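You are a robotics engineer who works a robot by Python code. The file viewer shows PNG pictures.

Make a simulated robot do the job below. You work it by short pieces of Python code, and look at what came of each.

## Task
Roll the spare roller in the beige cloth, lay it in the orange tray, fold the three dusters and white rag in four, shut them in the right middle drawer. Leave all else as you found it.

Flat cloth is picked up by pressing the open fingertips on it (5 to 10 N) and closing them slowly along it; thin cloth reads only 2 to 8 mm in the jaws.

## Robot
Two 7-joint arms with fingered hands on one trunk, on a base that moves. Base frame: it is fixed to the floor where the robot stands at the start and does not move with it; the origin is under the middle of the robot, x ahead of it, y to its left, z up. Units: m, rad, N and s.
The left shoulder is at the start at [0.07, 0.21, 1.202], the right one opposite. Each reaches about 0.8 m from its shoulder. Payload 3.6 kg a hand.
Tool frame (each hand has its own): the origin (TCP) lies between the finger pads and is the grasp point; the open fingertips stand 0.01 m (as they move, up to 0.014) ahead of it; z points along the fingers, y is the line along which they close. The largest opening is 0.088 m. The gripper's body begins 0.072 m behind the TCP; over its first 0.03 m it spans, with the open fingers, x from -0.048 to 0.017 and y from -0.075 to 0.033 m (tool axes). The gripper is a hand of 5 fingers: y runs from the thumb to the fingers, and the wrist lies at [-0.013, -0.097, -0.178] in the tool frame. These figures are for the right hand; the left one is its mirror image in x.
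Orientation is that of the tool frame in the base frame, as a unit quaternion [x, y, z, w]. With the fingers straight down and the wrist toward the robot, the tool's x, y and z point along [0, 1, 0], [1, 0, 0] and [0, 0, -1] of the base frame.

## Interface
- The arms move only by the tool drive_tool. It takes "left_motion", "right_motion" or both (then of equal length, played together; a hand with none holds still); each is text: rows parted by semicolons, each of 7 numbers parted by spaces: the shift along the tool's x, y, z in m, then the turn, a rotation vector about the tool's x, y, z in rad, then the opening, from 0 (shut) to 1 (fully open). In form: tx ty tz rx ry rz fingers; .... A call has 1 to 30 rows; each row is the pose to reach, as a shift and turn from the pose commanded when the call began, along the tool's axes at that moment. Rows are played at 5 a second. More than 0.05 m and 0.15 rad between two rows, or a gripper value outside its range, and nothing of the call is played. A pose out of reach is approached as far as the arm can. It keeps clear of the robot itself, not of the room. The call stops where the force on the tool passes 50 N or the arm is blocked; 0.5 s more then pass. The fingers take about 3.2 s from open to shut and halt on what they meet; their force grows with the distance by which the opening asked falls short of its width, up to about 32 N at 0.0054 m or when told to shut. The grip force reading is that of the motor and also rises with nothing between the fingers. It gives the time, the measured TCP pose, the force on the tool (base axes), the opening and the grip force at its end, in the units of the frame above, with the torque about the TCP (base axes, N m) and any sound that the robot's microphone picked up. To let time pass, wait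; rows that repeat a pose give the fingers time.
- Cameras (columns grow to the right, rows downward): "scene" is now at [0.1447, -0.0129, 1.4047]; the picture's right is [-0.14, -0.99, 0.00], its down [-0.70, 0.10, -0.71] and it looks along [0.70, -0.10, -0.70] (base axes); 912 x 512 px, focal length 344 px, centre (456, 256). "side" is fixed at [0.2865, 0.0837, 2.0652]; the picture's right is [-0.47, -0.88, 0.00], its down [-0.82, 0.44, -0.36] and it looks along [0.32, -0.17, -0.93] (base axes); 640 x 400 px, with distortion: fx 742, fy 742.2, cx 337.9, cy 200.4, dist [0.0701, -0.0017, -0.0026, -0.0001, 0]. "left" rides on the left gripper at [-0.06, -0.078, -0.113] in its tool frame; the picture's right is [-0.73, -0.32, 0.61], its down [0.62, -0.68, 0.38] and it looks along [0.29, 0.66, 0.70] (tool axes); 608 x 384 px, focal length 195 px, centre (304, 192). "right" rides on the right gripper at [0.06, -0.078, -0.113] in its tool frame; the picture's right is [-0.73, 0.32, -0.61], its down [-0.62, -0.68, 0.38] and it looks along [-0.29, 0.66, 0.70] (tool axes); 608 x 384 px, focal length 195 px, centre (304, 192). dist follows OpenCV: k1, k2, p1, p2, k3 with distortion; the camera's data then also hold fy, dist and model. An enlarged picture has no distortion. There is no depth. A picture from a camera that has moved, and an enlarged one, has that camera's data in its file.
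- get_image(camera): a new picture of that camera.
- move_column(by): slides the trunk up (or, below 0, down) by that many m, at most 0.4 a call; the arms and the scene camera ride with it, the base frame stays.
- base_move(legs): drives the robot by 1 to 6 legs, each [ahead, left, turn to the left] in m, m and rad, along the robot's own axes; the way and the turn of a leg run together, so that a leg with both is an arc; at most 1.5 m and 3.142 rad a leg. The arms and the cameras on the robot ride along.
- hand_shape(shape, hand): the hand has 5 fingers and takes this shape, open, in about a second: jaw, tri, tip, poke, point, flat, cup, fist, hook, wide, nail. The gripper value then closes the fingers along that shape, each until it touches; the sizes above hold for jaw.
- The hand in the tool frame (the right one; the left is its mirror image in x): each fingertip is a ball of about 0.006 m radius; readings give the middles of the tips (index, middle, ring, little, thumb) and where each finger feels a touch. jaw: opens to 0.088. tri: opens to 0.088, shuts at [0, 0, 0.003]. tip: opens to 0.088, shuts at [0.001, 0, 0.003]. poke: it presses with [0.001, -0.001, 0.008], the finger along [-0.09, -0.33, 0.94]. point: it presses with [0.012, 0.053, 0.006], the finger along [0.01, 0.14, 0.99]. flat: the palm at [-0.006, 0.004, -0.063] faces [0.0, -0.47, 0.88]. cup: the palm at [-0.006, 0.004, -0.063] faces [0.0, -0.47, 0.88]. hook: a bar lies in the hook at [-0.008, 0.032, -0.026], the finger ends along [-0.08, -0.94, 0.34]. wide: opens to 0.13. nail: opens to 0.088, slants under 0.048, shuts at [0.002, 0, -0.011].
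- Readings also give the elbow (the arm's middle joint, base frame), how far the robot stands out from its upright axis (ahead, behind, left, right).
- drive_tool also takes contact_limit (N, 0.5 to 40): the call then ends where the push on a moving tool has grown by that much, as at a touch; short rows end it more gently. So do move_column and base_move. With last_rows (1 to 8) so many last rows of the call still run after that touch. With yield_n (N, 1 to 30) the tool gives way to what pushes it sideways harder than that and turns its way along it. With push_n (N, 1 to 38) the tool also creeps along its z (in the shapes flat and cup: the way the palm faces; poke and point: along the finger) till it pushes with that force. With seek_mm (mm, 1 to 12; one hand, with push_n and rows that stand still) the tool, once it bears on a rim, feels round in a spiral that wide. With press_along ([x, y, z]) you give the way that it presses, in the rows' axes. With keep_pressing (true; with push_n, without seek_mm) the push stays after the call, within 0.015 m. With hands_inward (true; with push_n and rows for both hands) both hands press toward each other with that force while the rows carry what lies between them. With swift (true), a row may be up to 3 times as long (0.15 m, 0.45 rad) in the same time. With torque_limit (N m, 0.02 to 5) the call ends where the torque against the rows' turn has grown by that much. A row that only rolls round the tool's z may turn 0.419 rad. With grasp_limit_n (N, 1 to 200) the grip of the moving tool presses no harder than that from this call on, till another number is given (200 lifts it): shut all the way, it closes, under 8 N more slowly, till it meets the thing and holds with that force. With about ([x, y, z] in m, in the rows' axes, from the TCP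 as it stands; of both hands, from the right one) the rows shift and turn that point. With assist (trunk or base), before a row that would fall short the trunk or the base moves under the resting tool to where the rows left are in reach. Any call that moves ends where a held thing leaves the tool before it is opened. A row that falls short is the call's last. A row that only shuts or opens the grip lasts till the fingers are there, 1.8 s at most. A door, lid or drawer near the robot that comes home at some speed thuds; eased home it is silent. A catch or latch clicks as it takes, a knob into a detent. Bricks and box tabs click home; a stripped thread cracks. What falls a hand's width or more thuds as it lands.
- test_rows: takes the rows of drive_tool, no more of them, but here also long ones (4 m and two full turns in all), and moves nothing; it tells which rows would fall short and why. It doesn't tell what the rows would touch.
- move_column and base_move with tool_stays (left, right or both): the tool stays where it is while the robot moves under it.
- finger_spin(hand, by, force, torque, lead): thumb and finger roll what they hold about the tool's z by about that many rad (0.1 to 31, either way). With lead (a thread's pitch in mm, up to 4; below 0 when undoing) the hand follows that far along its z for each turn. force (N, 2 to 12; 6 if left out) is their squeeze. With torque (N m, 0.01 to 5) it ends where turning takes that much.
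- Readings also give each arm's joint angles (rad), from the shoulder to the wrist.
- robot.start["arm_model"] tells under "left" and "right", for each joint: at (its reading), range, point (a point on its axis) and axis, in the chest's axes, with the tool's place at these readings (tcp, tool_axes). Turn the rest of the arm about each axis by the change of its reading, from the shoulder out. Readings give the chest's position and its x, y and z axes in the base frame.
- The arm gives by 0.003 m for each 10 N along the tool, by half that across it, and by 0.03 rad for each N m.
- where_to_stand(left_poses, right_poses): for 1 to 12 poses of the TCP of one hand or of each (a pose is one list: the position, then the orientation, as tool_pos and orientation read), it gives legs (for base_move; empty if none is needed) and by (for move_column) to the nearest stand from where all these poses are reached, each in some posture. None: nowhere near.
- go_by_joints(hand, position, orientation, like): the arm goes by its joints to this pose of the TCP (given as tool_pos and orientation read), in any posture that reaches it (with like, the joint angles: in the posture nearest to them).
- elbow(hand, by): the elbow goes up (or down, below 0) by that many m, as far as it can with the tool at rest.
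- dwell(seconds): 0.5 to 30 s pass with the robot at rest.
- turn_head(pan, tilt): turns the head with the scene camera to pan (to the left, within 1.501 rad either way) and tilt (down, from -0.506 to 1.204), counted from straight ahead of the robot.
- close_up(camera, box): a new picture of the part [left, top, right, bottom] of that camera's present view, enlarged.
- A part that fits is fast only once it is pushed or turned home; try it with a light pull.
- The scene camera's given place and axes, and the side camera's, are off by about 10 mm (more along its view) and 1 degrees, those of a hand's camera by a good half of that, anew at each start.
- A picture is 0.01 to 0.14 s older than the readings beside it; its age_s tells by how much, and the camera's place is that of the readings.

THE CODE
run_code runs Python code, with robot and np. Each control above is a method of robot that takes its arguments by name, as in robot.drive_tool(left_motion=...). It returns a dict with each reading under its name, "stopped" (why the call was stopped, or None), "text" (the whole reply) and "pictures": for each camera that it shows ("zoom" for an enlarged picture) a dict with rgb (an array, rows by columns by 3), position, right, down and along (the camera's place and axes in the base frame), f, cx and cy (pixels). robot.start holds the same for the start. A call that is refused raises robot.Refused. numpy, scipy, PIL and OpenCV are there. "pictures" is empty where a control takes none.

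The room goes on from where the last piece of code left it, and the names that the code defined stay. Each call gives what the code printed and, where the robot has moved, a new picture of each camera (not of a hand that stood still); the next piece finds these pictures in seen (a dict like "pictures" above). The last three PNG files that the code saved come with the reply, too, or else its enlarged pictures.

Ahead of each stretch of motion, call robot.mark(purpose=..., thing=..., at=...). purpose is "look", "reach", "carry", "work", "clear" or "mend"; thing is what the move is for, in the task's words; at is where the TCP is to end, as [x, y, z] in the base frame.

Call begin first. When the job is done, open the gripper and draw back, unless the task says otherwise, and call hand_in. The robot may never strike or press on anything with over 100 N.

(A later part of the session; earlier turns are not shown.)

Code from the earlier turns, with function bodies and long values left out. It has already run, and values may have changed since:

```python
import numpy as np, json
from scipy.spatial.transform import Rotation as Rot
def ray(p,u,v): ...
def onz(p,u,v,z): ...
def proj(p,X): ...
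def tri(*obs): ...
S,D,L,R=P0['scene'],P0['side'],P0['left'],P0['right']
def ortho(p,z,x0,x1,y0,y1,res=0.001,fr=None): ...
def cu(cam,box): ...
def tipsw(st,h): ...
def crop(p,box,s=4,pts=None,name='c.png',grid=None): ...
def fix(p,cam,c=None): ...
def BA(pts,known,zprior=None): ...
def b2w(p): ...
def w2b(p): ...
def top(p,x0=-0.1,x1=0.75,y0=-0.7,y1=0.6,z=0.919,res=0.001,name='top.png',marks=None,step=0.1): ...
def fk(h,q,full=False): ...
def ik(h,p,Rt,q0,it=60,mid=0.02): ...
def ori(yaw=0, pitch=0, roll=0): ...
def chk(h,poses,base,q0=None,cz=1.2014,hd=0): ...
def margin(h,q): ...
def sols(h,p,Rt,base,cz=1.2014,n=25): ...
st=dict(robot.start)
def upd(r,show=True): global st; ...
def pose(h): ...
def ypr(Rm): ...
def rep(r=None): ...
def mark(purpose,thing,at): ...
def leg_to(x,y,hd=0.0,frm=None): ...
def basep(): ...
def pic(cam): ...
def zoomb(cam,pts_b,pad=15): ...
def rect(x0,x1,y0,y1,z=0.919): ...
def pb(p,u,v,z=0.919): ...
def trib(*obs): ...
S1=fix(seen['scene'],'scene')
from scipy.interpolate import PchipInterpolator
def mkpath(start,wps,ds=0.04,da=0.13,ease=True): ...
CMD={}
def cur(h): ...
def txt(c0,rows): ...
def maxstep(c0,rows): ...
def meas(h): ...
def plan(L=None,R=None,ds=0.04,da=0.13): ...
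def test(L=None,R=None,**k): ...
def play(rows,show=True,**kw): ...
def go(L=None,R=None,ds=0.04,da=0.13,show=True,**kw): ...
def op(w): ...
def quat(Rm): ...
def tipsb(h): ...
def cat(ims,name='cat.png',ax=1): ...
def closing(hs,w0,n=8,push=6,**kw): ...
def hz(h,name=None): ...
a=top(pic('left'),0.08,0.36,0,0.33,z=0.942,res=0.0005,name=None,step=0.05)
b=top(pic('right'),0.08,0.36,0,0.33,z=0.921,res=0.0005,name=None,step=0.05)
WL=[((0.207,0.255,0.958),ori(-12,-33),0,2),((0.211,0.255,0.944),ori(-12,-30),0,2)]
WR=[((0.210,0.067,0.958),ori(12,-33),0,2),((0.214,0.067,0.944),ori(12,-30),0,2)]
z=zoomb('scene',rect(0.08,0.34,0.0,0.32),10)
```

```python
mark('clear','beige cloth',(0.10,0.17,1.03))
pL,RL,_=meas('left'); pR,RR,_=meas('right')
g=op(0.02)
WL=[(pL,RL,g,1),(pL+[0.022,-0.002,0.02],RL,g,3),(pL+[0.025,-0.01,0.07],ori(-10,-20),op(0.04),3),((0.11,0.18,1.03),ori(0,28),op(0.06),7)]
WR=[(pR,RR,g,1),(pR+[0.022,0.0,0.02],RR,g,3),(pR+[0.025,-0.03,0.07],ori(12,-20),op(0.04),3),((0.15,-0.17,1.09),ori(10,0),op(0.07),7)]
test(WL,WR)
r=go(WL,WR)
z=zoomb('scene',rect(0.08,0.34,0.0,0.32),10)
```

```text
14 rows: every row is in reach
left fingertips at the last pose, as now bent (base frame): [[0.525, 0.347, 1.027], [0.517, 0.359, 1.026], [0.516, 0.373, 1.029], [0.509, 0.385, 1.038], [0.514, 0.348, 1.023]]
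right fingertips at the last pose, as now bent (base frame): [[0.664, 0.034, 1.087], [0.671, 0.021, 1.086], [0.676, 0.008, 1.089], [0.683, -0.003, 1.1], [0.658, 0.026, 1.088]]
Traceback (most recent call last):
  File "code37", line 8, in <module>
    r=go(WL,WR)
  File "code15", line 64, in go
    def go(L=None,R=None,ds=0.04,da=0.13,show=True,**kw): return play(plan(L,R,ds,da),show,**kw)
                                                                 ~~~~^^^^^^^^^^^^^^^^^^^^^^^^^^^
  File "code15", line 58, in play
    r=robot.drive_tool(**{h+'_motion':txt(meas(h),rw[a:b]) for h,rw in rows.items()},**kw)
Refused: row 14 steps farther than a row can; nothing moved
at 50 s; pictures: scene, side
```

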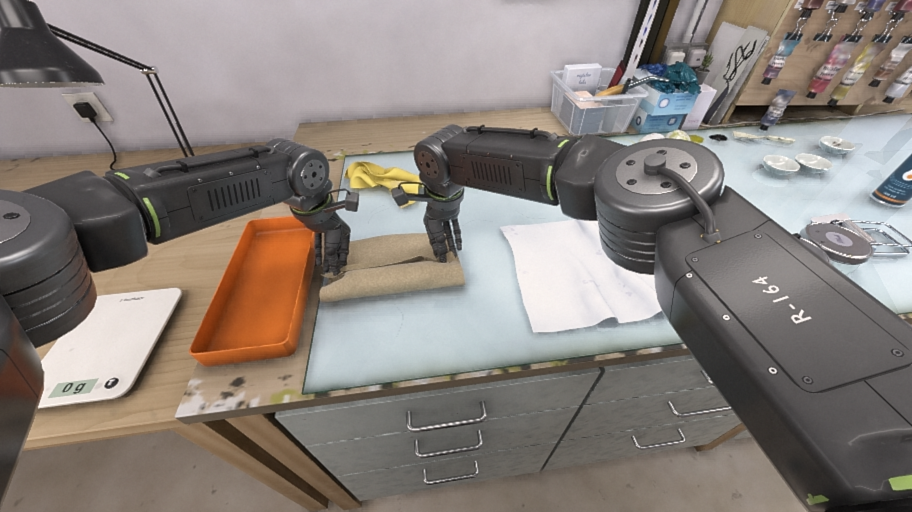

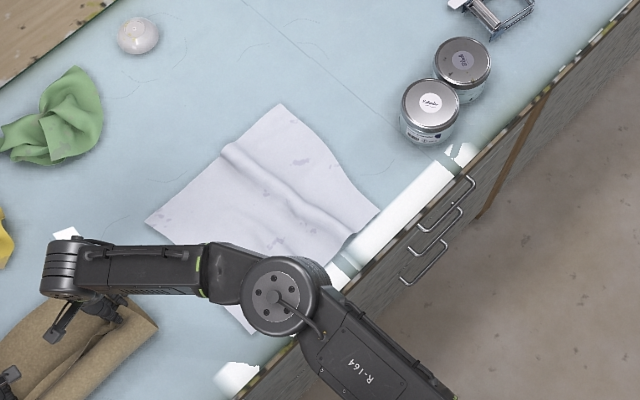

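```python
from scipy.interpolate import CubicHermiteSpline
def mkpath(start,wps,ds=0.04,da=0.13):
    P=[np.array(start[0],float)]+[np.array(w[0],float) for w in wps]
    Rs=[start[1]]+[w[1] for w in wps]; G=[start[2]]+[w[2] for w in wps]
    Rm=Rot.from_matrix(np.array(Rs)).mean().as_matrix()
    rv=[Rot.from_matrix(Rm.T@x).as_rotvec() for x in Rs]
    n=[w[3] for w in wps]; T=np.r_[0,np.cumsum(n)]
    Y=np.c_[np.array(P),np.array(rv)]
    dY=PchipInterpolator(T,Y,axis=0).derivative()(T)
    dY[0]=0.7*(Y[1]-Y[0])/n[0]; dY[-1]=0.5*(Y[-1]-Y[-2])/n[-1]
    f=CubicHermiteSpline(T,Y,dY,axis=0); out=[]
    for t in range(1,T[-1]+1):
        y=f(t); out.append((y[:3],Rm@Rot.from_rotvec(y[3:]).as_matrix(),float(np.interp(t,T,G))))
    return out
def plan(L=None,R=None,ds=0.04,da=0.13,lim=(0.049,0.146)):
    W={h:w for h,w in (('left',L),('right',R)) if w}
    N={}
    for h,w in W.items():
        N[h]=[]
        for i,b in enumerate(w):
            a=meas(h) if i==0 else w[i-1]
            N[h].append(b[3] if len(b)>3 else max(1,int(np.ceil(max(np.linalg.norm(np.array(b[0])-np.array(a[0]))/ds,Rot.from_matrix(a[1].T@b[1]).magnitude()/da)-1e-6))))
    sync=len(W)==2 and len(L)==len(R)
    for k in range(60):
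        if sync: N['left']=N['right']=[max(a,b) for a,b in zip(N['left'],N['right'])]
        rows={h:mkpath(meas(h),[tuple(b[:3])+(n,) for b,n in zip(w,N[h])]) for h,w in W.items()}
        ok=True
        for h,rw in rows.items():
            a=[meas(h)]+rw; T=np.cumsum(N[h])
            bad={int(np.searchsorted(T,i+1)) for i in range(len(rw)) if np.linalg.norm(a[i+1][0]-a[i][0])>lim[0] or Rot.from_matrix(a[i][1].T@a[i+1][1]).magnitude()>lim[1]}
            if bad: ok=False; N[h]=[n+(j in bad) for j,n in enumerate(N[h])]
        if ok: break
    n=max(len(x) for x in rows.values())
    for h in rows: rows[h]=rows[h]+[rows[h][-1]]*(n-len(rows[h]))
    return rows
r=go(WL,WR)
z=zoomb('scene',rect(0.08,0.34,0.0,0.32),10)
```

```text
t=54.4 stop=None base=[-0.392  0.1   -0.   ] cz=1.201
  L p=[0.1084 0.1792 1.0295] ypr=[-0.2 28.2 -0. ] w=0.0580 g=0.1 F=[ 0.4 -0.2  0.1] q=[2.03, 0.48, -2.27, 2.32, 0.42, -1.42, 2.18]
  R p=[ 0.1485 -0.1713  1.0895] ypr=[10.1  0.2  0.1] w=0.0708 g=0.1 F=[ 0.4  0.4 -0.2] q=[2.11, 1.12, -2.02, 1.91, 1.41, -1.0, 0.68]
  | left joints allow a turn about the tool's z of: [1.222, -0.873] | right joints allow a turn about the tool's z of: [1.396, -1.396]
at 54 s; pictures: scene, right, left, side, 104_zoom.png
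```

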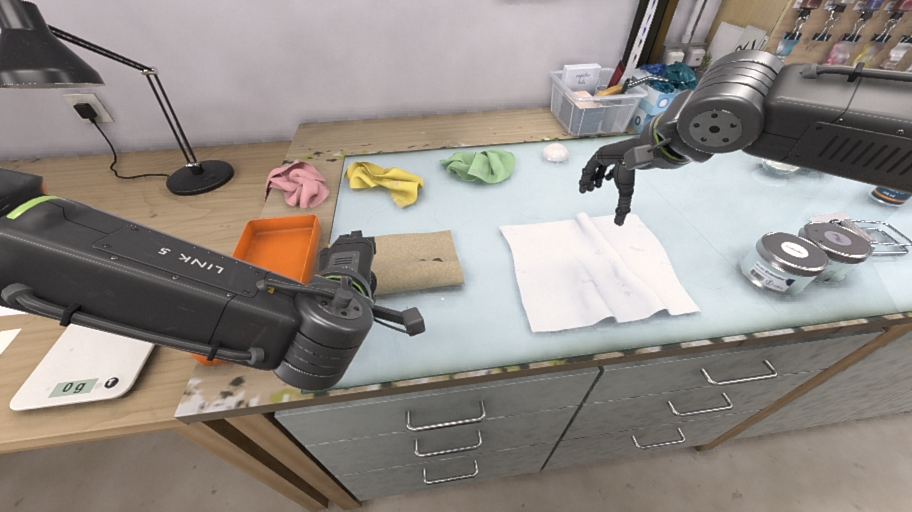

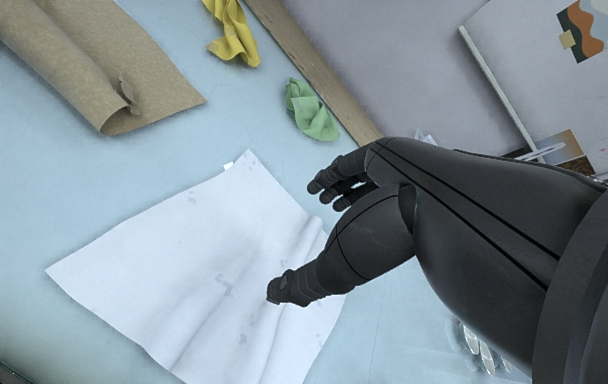

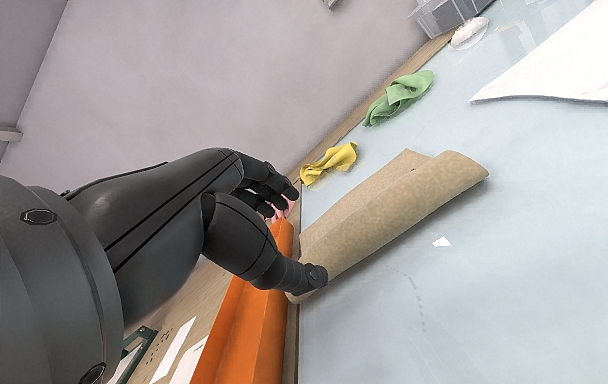

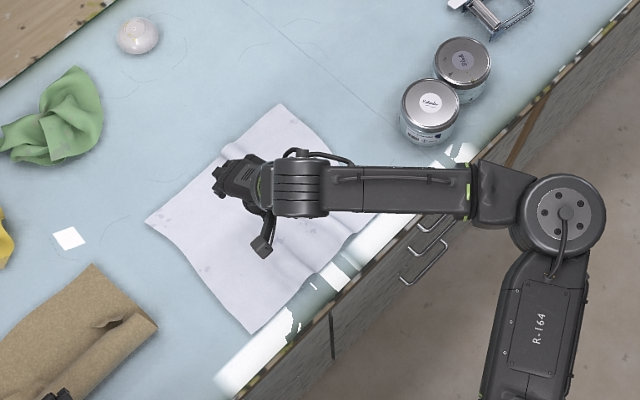

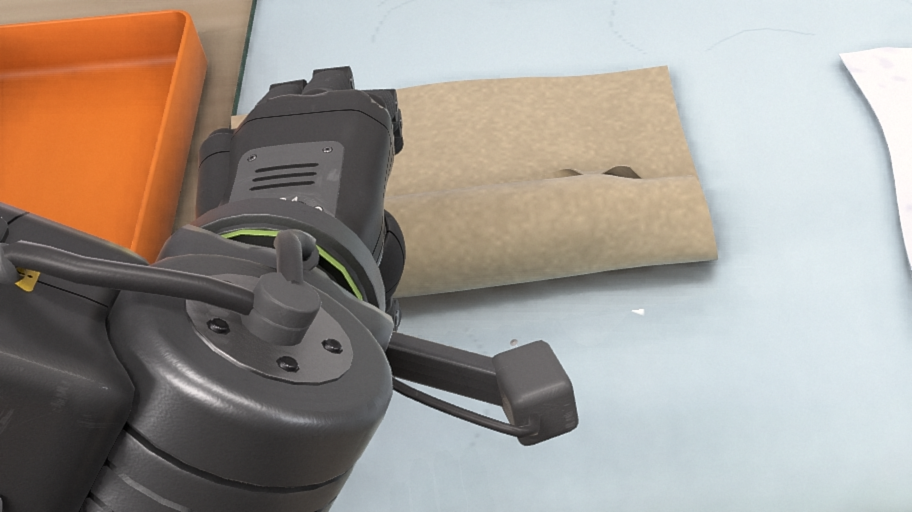

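```python
mark('reach','beige cloth',(0.12,0.165,0.92))
r=upd(robot.hand_shape(shape='flat',hand='left'))
CMD['left']=(None,None,1.0)
print(st['left_fingertips'],st['left_width']); print(tipsb('left'))
a=zoomb('right',rect(0.13,0.33,0.02,0.3),5)
b=top(pic('side'),0.08,0.36,0,0.33,z=0.942,res=0.0005,name=None,step=0.05)
cat([a,b])
```

```text
t=55.3 stop=None base=[-0.392  0.1   -0.   ] cz=1.201
  L p=[0.1086 0.1793 1.0294] ypr=[-0.3 28.1  0. ] w=0.0806 g=0.0 F=[ 0.2 -0.1  0. ] q=[2.03, 0.48, -2.27, 2.32, 0.42, -1.42, 2.18]
  R p=[ 0.1489 -0.1709  1.0895] ypr=[10.1  0.2 -0. ] w=0.0708 g=0.0 F=[-0.1 -0.1 -0.3] q=[2.11, 1.12, -2.02, 1.91, 1.41, -1.0, 0.68]
[[-0.0088, 0.0792, -0.0181], [0.0092, 0.0866, -0.0138], [0.0271, 0.0797, -0.0178], [0.045, 0.0608, -0.027], [-0.0399, 0.0452, -0.0396]] 0.0806
[[0.1699 0.1703 1.0826]
 [0.1786 0.1882 1.0823]
 [0.1707 0.2062 1.0826]
 [0.1497 0.2241 1.0818]
 [0.1297 0.1393 1.0856]]
at 55 s; pictures: scene, left, side, cat.png
```

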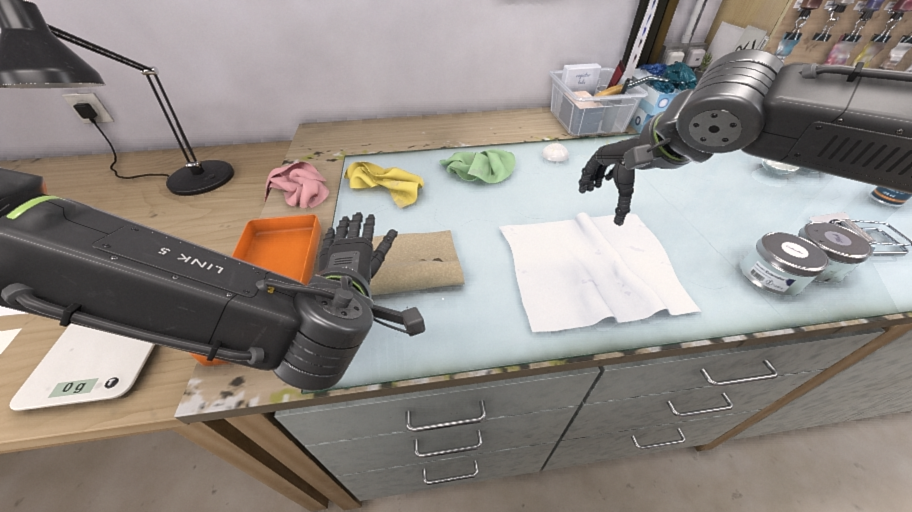

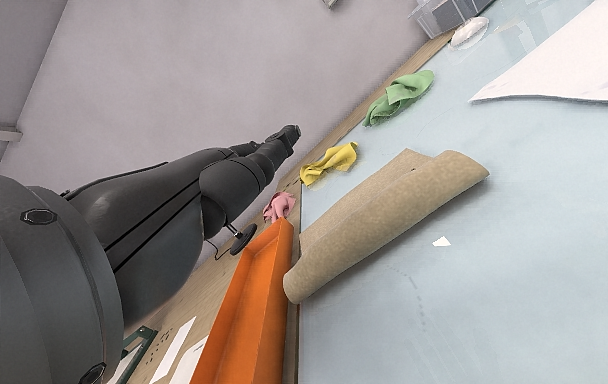

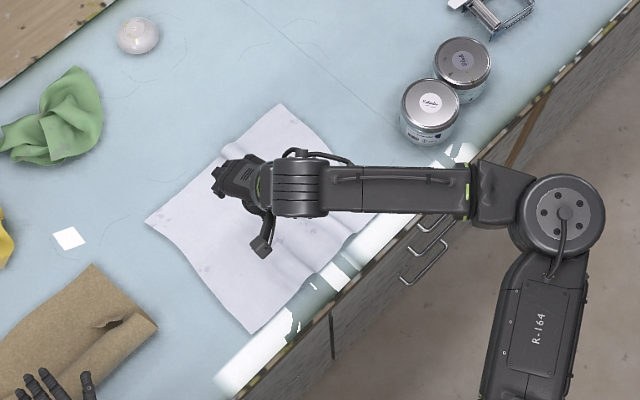

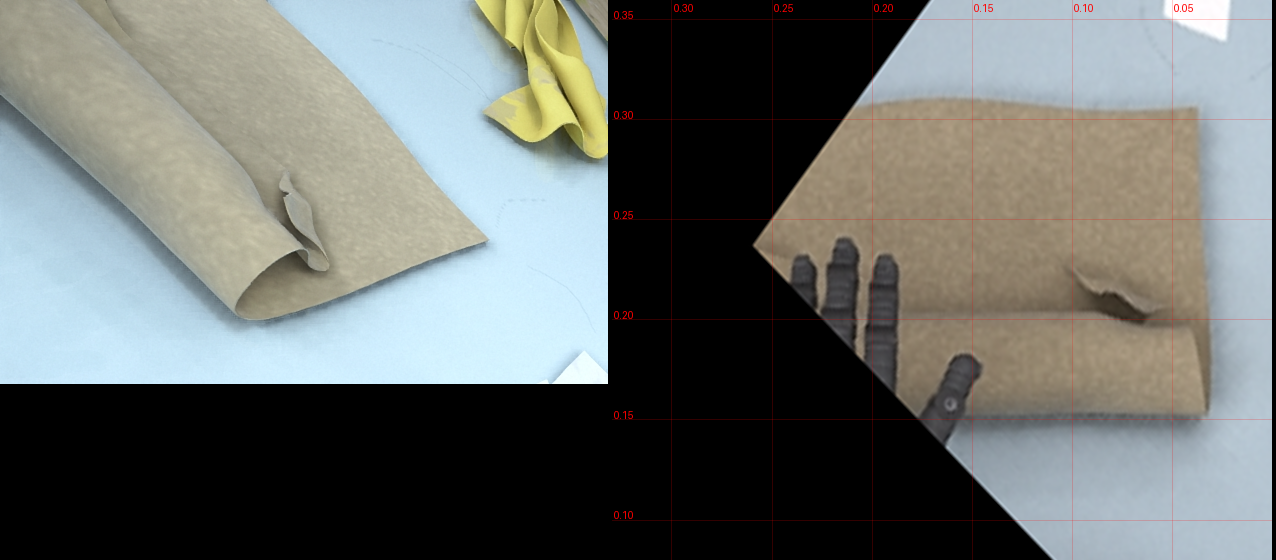

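```python
oF=ori(0,28)
WL=[((0.124,0.150,0.935),oF,1.0,4)]
test(WL+[((0.124,0.150,0.915),oF,1.0,1),((0.34,0.150,0.915),oF,1.0,6)])
r=go(WL,show=False)
r=go([((0.124,0.150,0.910),oF,1.0,4)],contact_limit=3)
```

```text
12 rows: every row is in reach
left fingertips at the last pose, as now bent (base frame): [[0.815, 0.403, 0.968], [0.817, 0.423, 0.968], [0.805, 0.438, 0.969], [0.78, 0.449, 0.968], [0.786, 0.362, 0.971]]
t=59.1 stop=None base=[-0.392  0.1   -0.   ] cz=1.202
  L p=[0.1235 0.1503 0.9113] ypr=[ 0.2 28.2  0.1] w=0.0806 g=0.1 F=[-0.4 -0.6  1.9] q=[1.79, 0.18, -2.47, 2.05, 0.27, -1.43, 2.46]
  R p=[ 0.1489 -0.1707  1.0897] ypr=[10.1  0.2  0.1] w=0.0708 g=0.0 F=[-0.4  0.1  0. ] q=[2.11, 1.12, -2.02, 1.91, 1.41, -1.0, 0.68]
  | left joints allow a turn about the tool's z of: [6.283, -0.524]
at 59 s; pictures: scene, left, side
```

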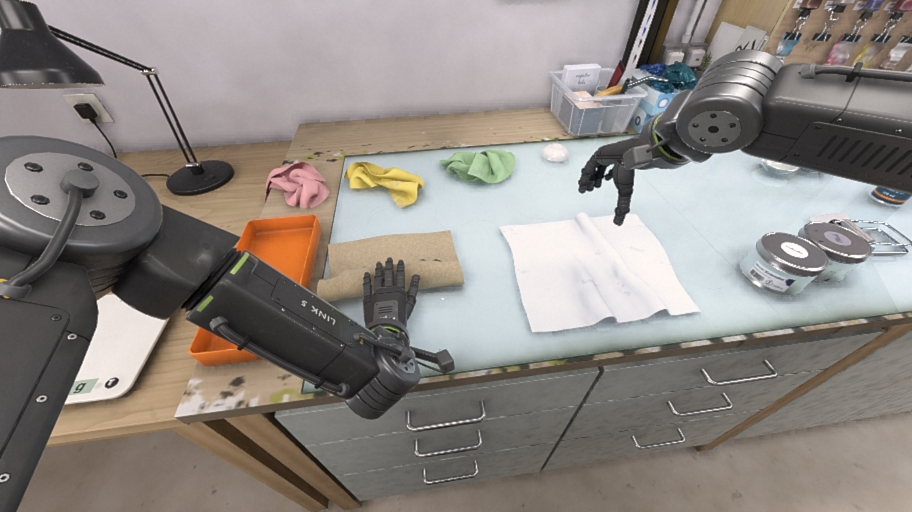

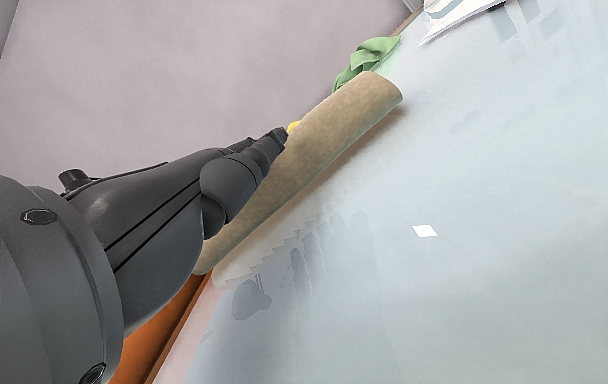

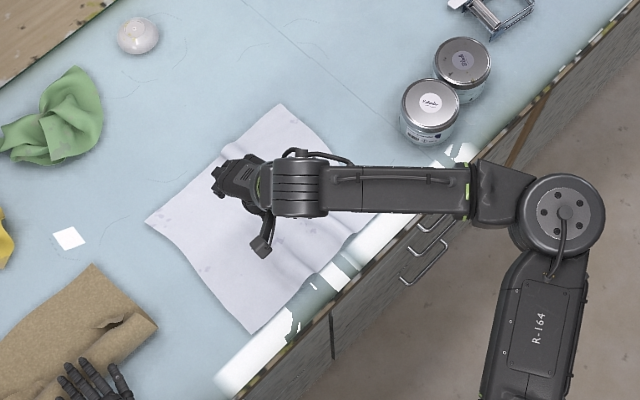

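```python
mark('work','beige cloth',(0.274,0.15,0.911))
pL,RL,_=meas('left')
rows=[(pL,oF,1.0)]*2+[(pL+[0.15*(i+1)/16,0,0],oF,1.0) for i in range(16)]
r=play({'left':rows},push_n=4)
a=zoomb('right',rect(0.2,0.35,0.02,0.3),5)
b=top(pic('side'),0.12,0.40,0,0.33,z=0.942,res=0.0005,name=None,step=0.05)
cat([a,b])
```

```text
t=63.4 stop=None base=[-0.392  0.099 -0.   ] cz=1.202
  L p=[0.2736 0.1482 0.9131] ypr=[-0.1 27.5 -0.5] w=0.0806 g=0.1 F=[-0.8 -1.6  1.8] q=[1.7, 0.18, -2.39, 1.46, 0.32, -0.94, 2.22]
  R p=[ 0.1487 -0.1711  1.0898] ypr=[10.1  0.2  0.1] w=0.0708 g=0.0 F=[-0.5  0.1  0.2] q=[2.11, 1.12, -2.02, 1.91, 1.41, -1.0, 0.68]
  | left joints allow a turn about the tool's z of: [2.269, -1.745]
at 63 s; pictures: scene, left, side, cat.png
```

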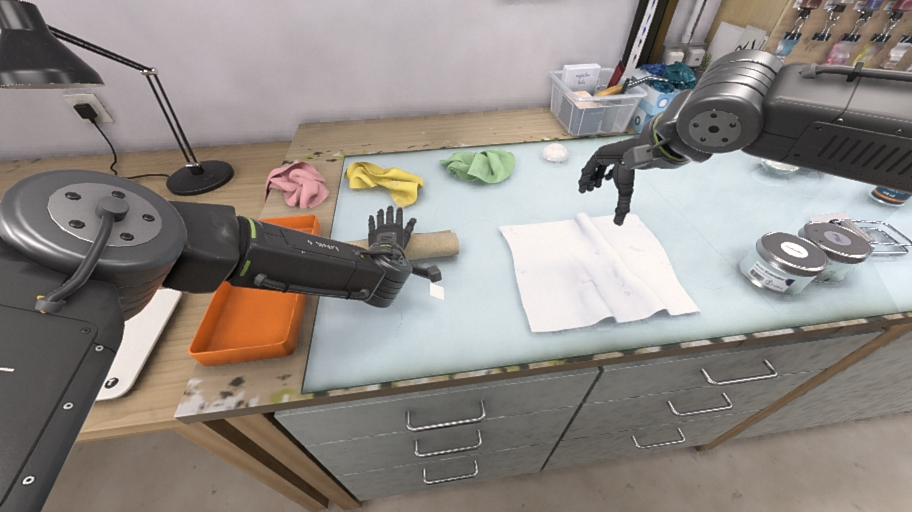

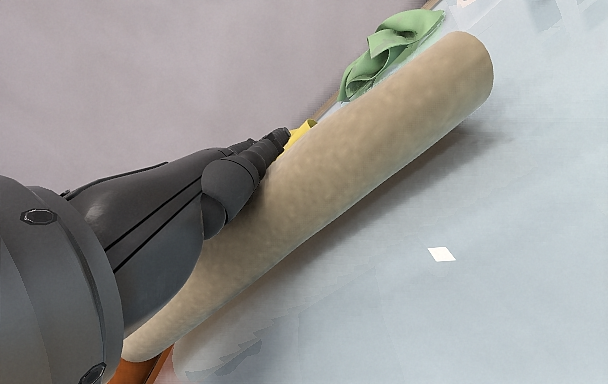

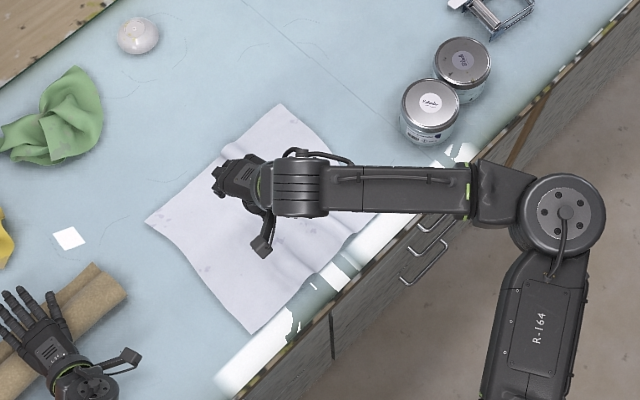

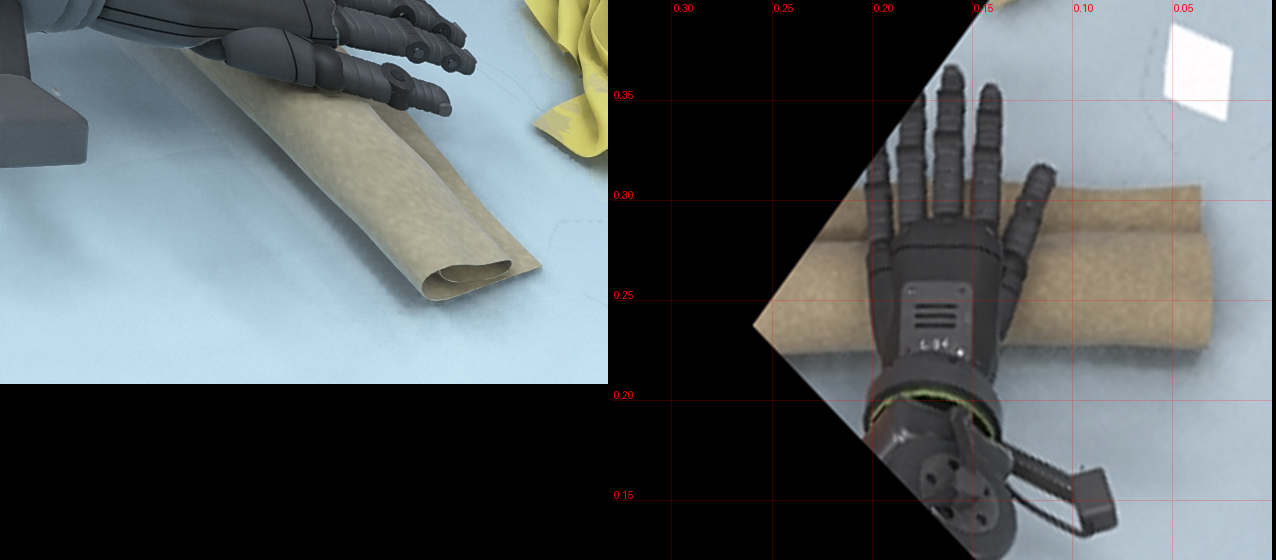

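```python
mark('work','beige cloth',(0.338,0.15,0.912))
pL,RL,_=meas('left')
r=go([((0.270,0.149,0.932),oF,1.0,2),((0.212,0.150,0.932),oF,1.0,3),((0.201,0.150,0.915),oF,1.0,2)],show=False)
pL=np.array([0.201,0.150,0.913])
rows=[(pL,oF,1.0)]*3+[(pL+[0.138*(i+1)/14,0,0],oF,1.0) for i in range(14)]
r=play({'left':rows},push_n=4)
a=zoomb('right',rect(0.26,0.38,0.02,0.3),5)
b=top(pic('side'),0.12,0.40,0,0.33,z=0.942,res=0.0005,name=None,step=0.05)
cat([a,b])
```

```text
t=69.4 stop=None base=[-0.392  0.1   -0.   ] cz=1.200
  L p=[0.3385 0.1494 0.9132] ypr=[-0.2 27.9 -0.1] w=0.0000 g=0.1 F=[-0.9 -0.9  3.5] q=[1.51, 0.18, -2.12, 1.08, 0.33, -0.76, 1.89]
  R p=[ 0.1486 -0.1706  1.0902] ypr=[10.1  0.2  0.1] w=0.0708 g=0.0 F=[ 0.2  0.  -0.1] q=[2.12, 1.12, -2.02, 1.91, 1.41, -1.0, 0.68]
  | left joints allow a turn about the tool's z of: [1.396, -1.047]
at 69 s; pictures: scene, left, side, cat.png
```

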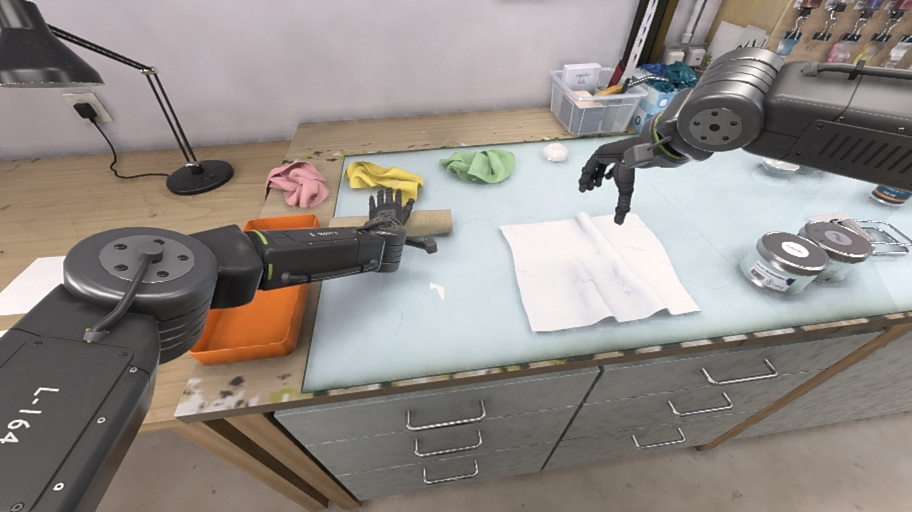

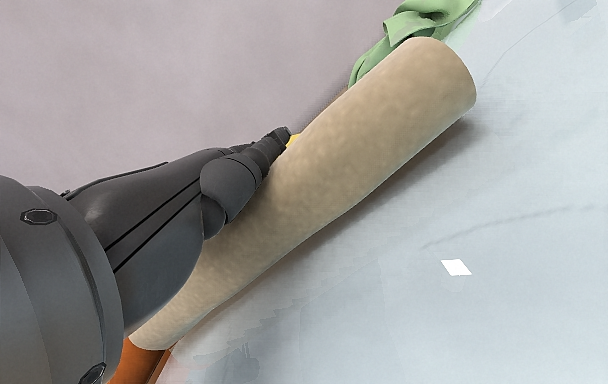

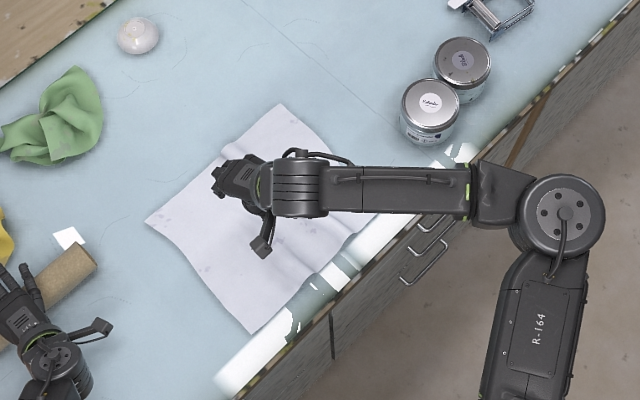

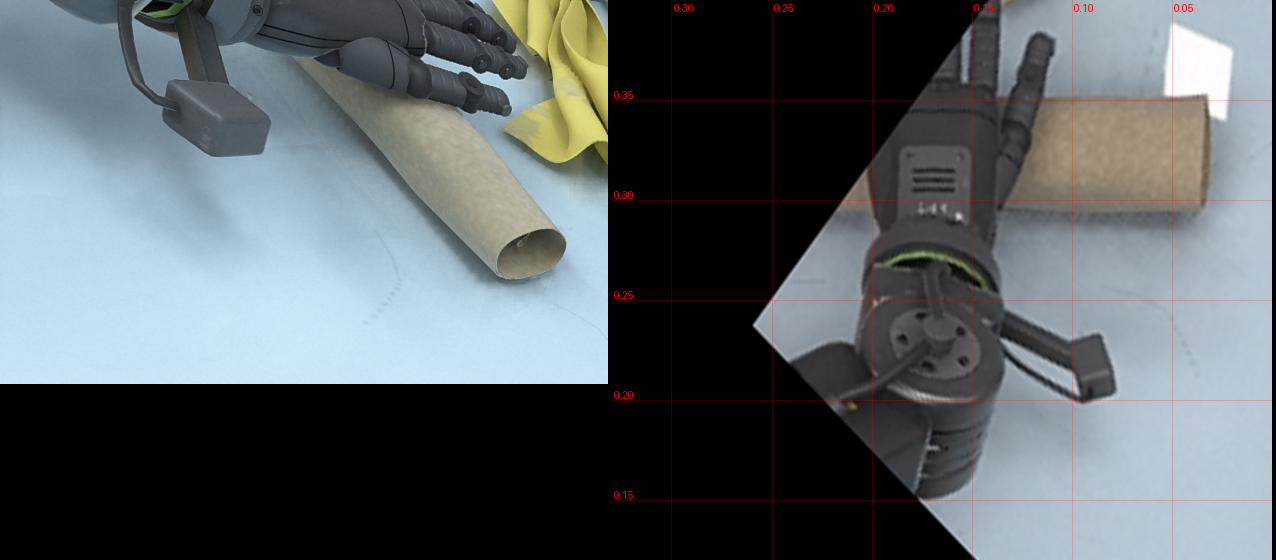

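```python
mark('reach','rolled beige cloth',(0.323,0.158,0.94))
r=go([((0.337,0.150,0.94),oF,1.0,2),((0.322,0.157,1.0),ori(0,4),1.0,5)],show=False)
r=upd(robot.hand_shape(shape='jaw',hand='left'))
CMD['left']=(None,None,1.0)
for n,a,b in [('FR',(142,243),(316,215)),('FL',(42,263),(248,220)),('NR',(93,375),(284,341))]:
    print(n,trib((fix(S,'scene'),*a),(S1,*b)))
a=top(S1,0.0,0.45,0.25,0.55,z=0.955,res=0.0007,name=None,step=0.05)
b=top(pic('side'),0.2,0.45,0,0.33,z=0.942,res=0.0007,name=None,step=0.05)
c=top(pic('scene'),0.2,0.45,0,0.33,z=0.942,res=0.0007,name=None,step=0.05)
cat([a,b,c])
```

```text
t=73.0 stop=None base=[-0.391  0.1   -0.   ] cz=1.201
  L p=[0.3222 0.1566 0.9984] ypr=[0.4 4.  0.4] w=0.0812 g=0.0 F=[-0.3 -0.3 -1.1] q=[1.7, 0.18, -1.97, 0.99, 1.26, -0.87, 1.04]
  R p=[ 0.149  -0.1706  1.0899] ypr=[10.1  0.2  0.1] w=0.0708 g=0.0 F=[-0.3  0.3  0. ] q=[2.11, 1.12, -2.02, 1.91, 1.41, -1.0, 0.68]
FR (array([0.4609, 0.3469, 0.8834]), [0.0004, 0.0004])
FL (array([0.3703, 0.4508, 0.9521]), [0.0011, 0.0011])
NR (array([0.0743, 0.3213, 0.9417]), [0.0012, 0.0012])
at 73 s; pictures: scene, left, side, cat.png
```

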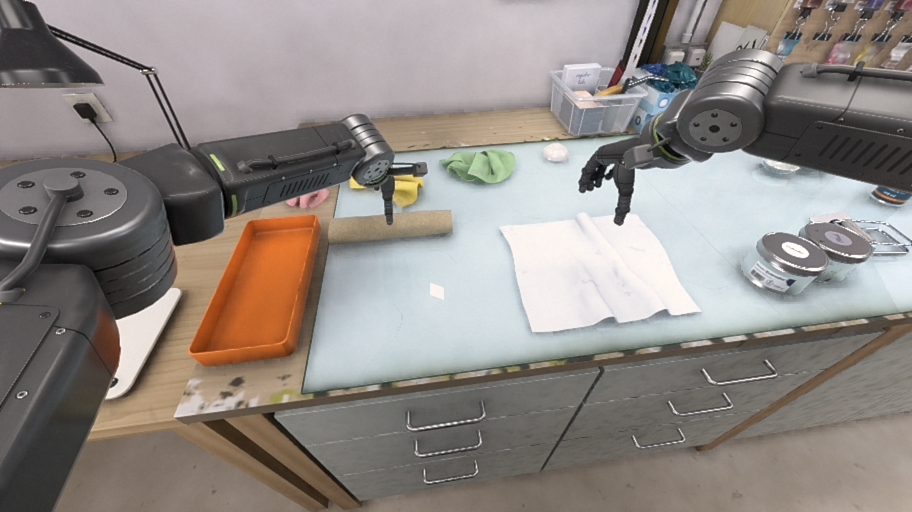

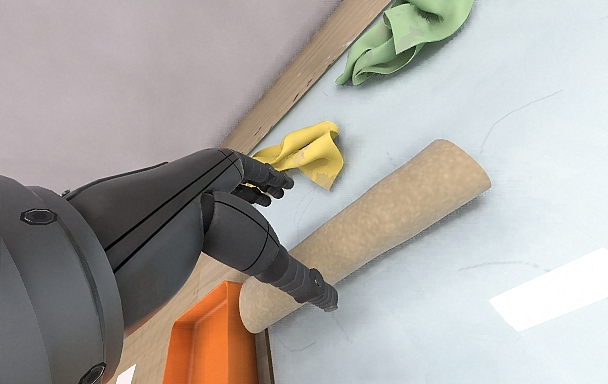

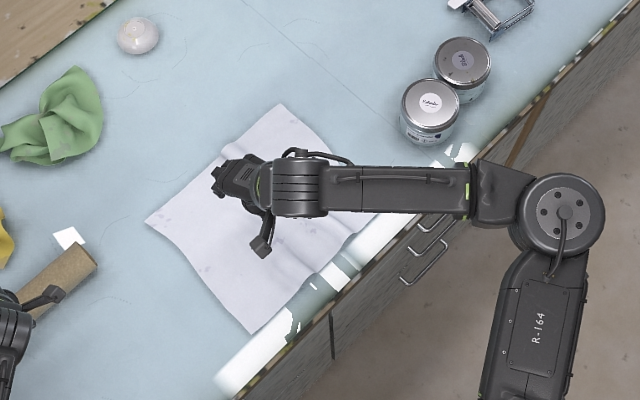

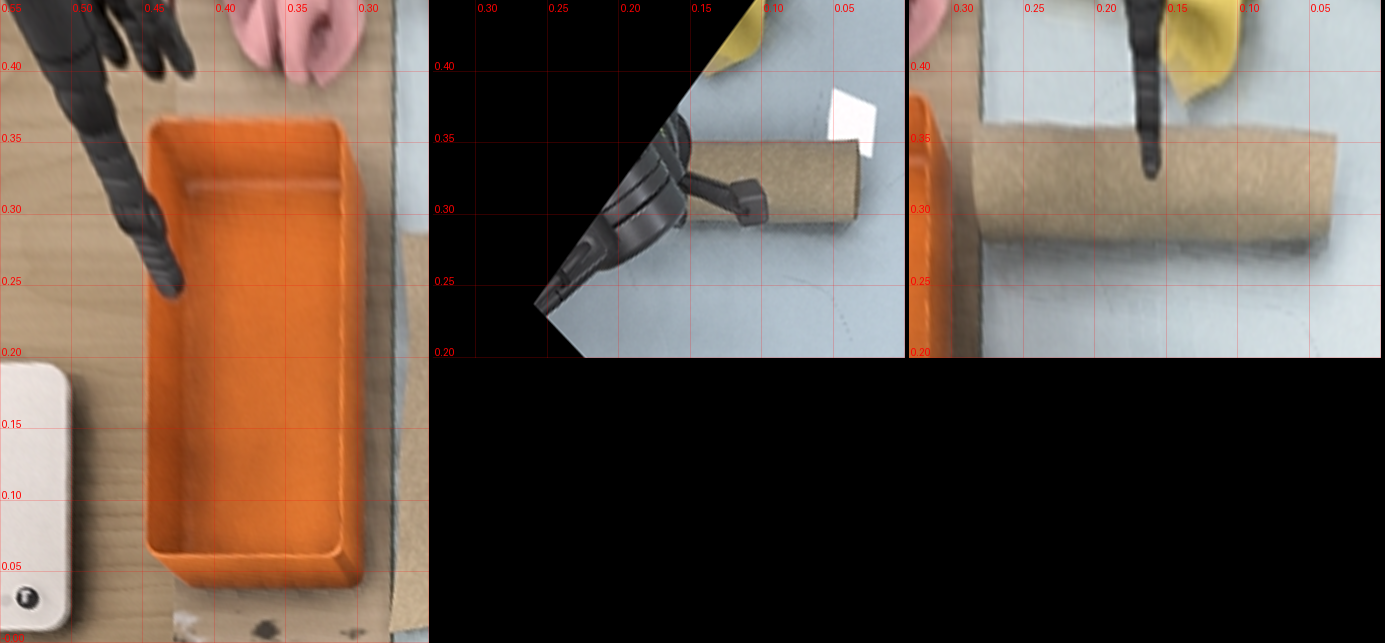

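```python
og=ori(0,2); pg=np.array([0.323,0.157,0.940])
r=go([(pg+[0,0,0.02],og,op(0.078),3),(pg,og,op(0.072),2),(pg,og,op(0.02),1),(pg,og,op(0.02),1)],grasp_limit_n=12)
g=op(0.02)
WL=[(pg+[-0.002,0,0.04],og,g,3),((0.28,0.24,1.02),ori(-35,4),g),((0.218,0.362,1.0),ori(-90,6),g),((0.218,0.365,0.962),ori(-90,6),g,3)]
test(WL+[((0.218,0.383,0.938),ori(-90,6),g,3)])
```

```text
t=76.8 stop=None base=[-0.391  0.1   -0.   ] cz=1.201
  L p=[0.323  0.1571 0.9399] ypr=[-0.2  2.3 -0. ] w=0.0381 g=12.2 F=[-0.2 -0.2  0.1] q=[1.58, 0.15, -1.96, 0.89, 1.23, -0.81, 1.01]
  R p=[ 0.1491 -0.1707  1.0898] ypr=[10.1  0.2  0.1] w=0.0708 g=0.0 F=[0. 0. 0.] q=[2.11, 1.12, -2.02, 1.91, 1.41, -1.0, 0.68]
  | left_mean force: [0.13, 0.01, -0.14] | right_mean force: [-0.16, 0.01, 0.0] | left joints allow a turn about the tool's z of: [0.698, -0.698]
24 rows: every row is in reach
left fingertips at the last pose, as now bent (base frame): [[0.57, 0.557, 0.937], [0.583, 0.562, 0.936], [0.597, 0.567, 0.94], [0.607, 0.574, 0.95], [0.557, 0.609, 0.931]]
at 77 s; pictures: scene, left, side
```

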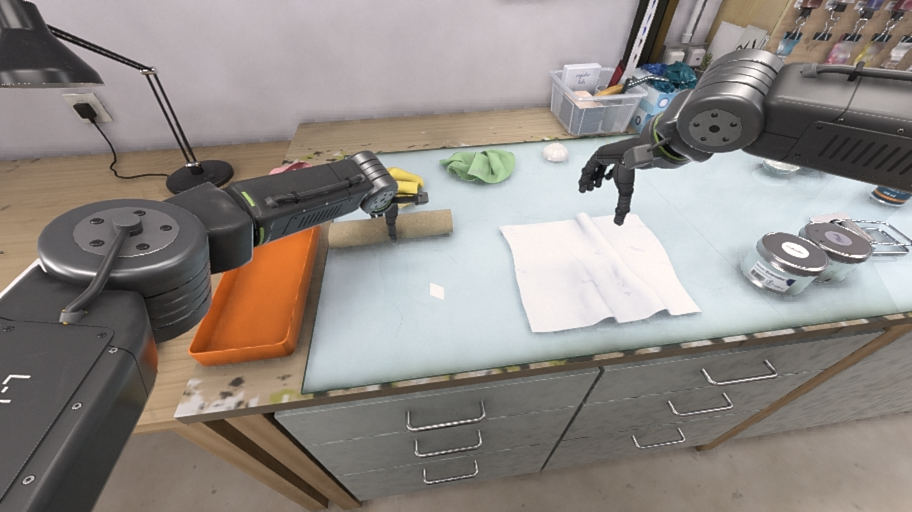

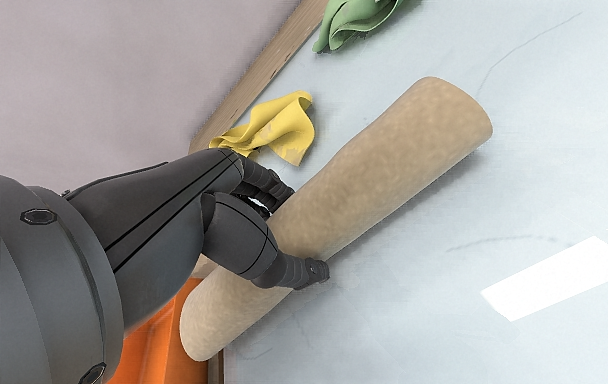

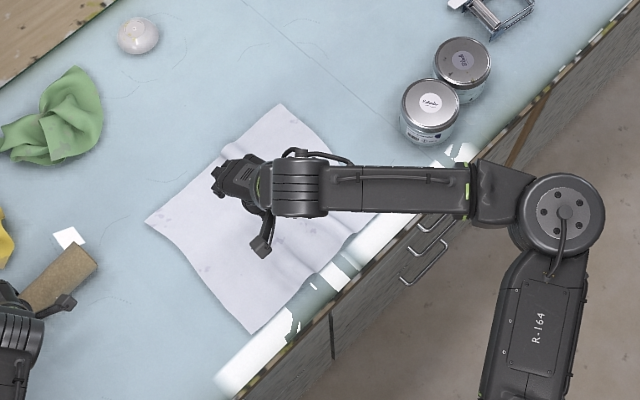

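```python
mark('carry','rolled beige cloth',(0.218,0.383,0.94))
WL=[(pg+[-0.004,0,0.065],og,g,4),((0.28,0.24,1.03),ori(-35,4),g),((0.218,0.362,1.01),ori(-90,6),g),((0.218,0.364,0.985),ori(-90,6),g,2)]
r=go(WL)
z=zoomb('scene',rect(0.05,0.38,0.3,0.46)+[(0.38,0.38,1.02)],10)
```

```text
t=82.5 stop=None base=[-0.391  0.101 -0.   ] cz=1.200
  L p=[0.2183 0.3641 0.985 ] ypr=[-89.7   5.9  -0.1] w=0.0353 g=11.5 F=[-0.1 -0.4 -2.8] q=[1.63, 0.63, -1.97, 0.74, 2.64, -1.37, -1.66]
  R p=[ 0.1492 -0.1695  1.09  ] ypr=[10.1  0.1  0.1] w=0.0708 g=0.1 F=[-0.5 -0.2  0.2] q=[2.1, 1.12, -1.99, 1.91, 1.4, -1.01, 0.68]
  | left joints allow a turn about the tool's z of: [0.0, -1.047]
at 82 s; pictures: scene, left, side, 136_zoom.png
```

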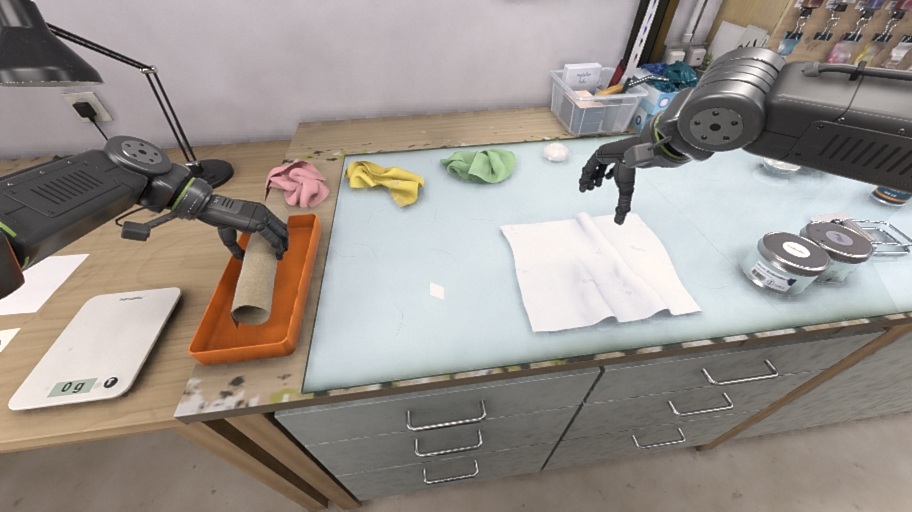

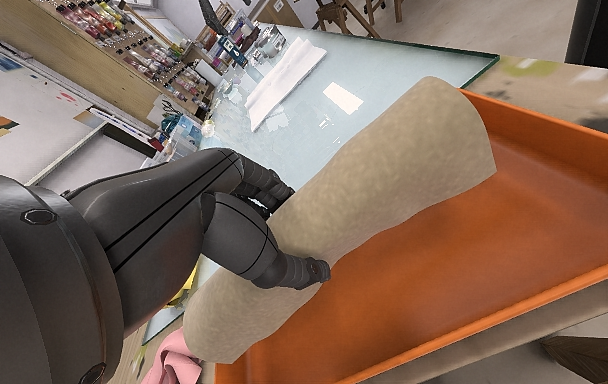

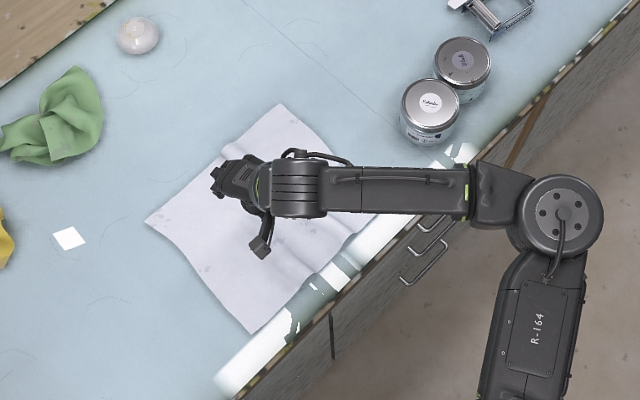

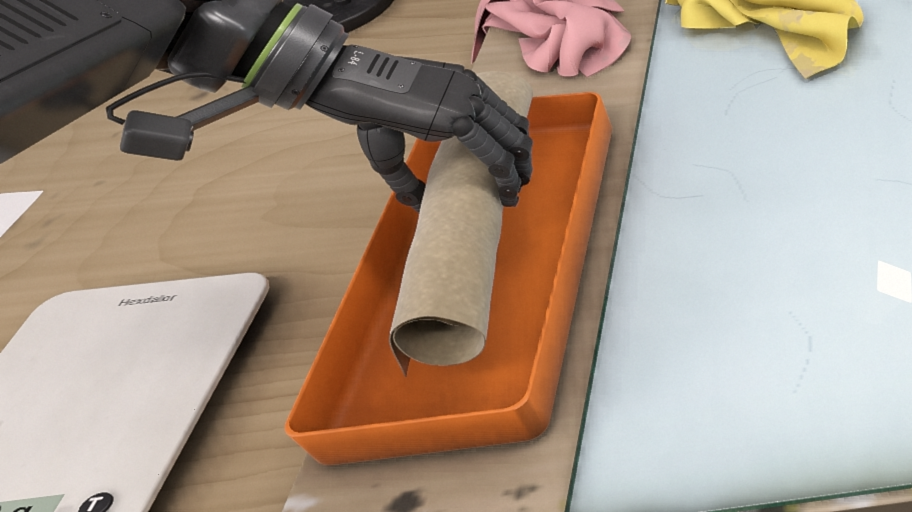

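```python
oT=ori(-90,3)
r=go([((0.218,0.364,0.960),ori(-90,5),g,2),((0.218,0.381,0.945),oT,g,3)],show=False)
r=go([((0.218,0.386,0.930),oT,g,4)],contact_limit=3)
z=zoomb('scene',rect(0.05,0.38,0.3,0.46)+[(0.38,0.38,1.0)],10)
```

```text
t=85.2 stop=stopped in row 4 (left hand): the force on the tool changed by as much as was asked; the commanded pose now lies on the row's line, as far along as the tool got base=[-0.391  0.101  0.   ] cz=1.200
  L p=[0.2181 0.3828 0.9379] ypr=[-90.4   3.2  -0.1] w=0.0350 g=12.1 F=[-0.7  0.  -1.9] q=[1.53, 0.59, -1.94, 0.62, 2.59, -1.38, -1.75]
  R p=[ 0.1497 -0.1692  1.0897] ypr=[10.1  0.1  0.1] w=0.0708 g=0.0 F=[-0.6 -0.2  0.2] q=[2.09, 1.12, -1.99, 1.91, 1.41, -1.01, 0.68]
  | left joints allow a turn about the tool's z of: [0.0, -1.047] | stopped in row 4 (left hand): the force on the tool changed by as much as was asked; the commanded pose now lies on the row's line, as far along as the tool got
at 85 s; pictures: scene, left, side, 141_zoom.png
```

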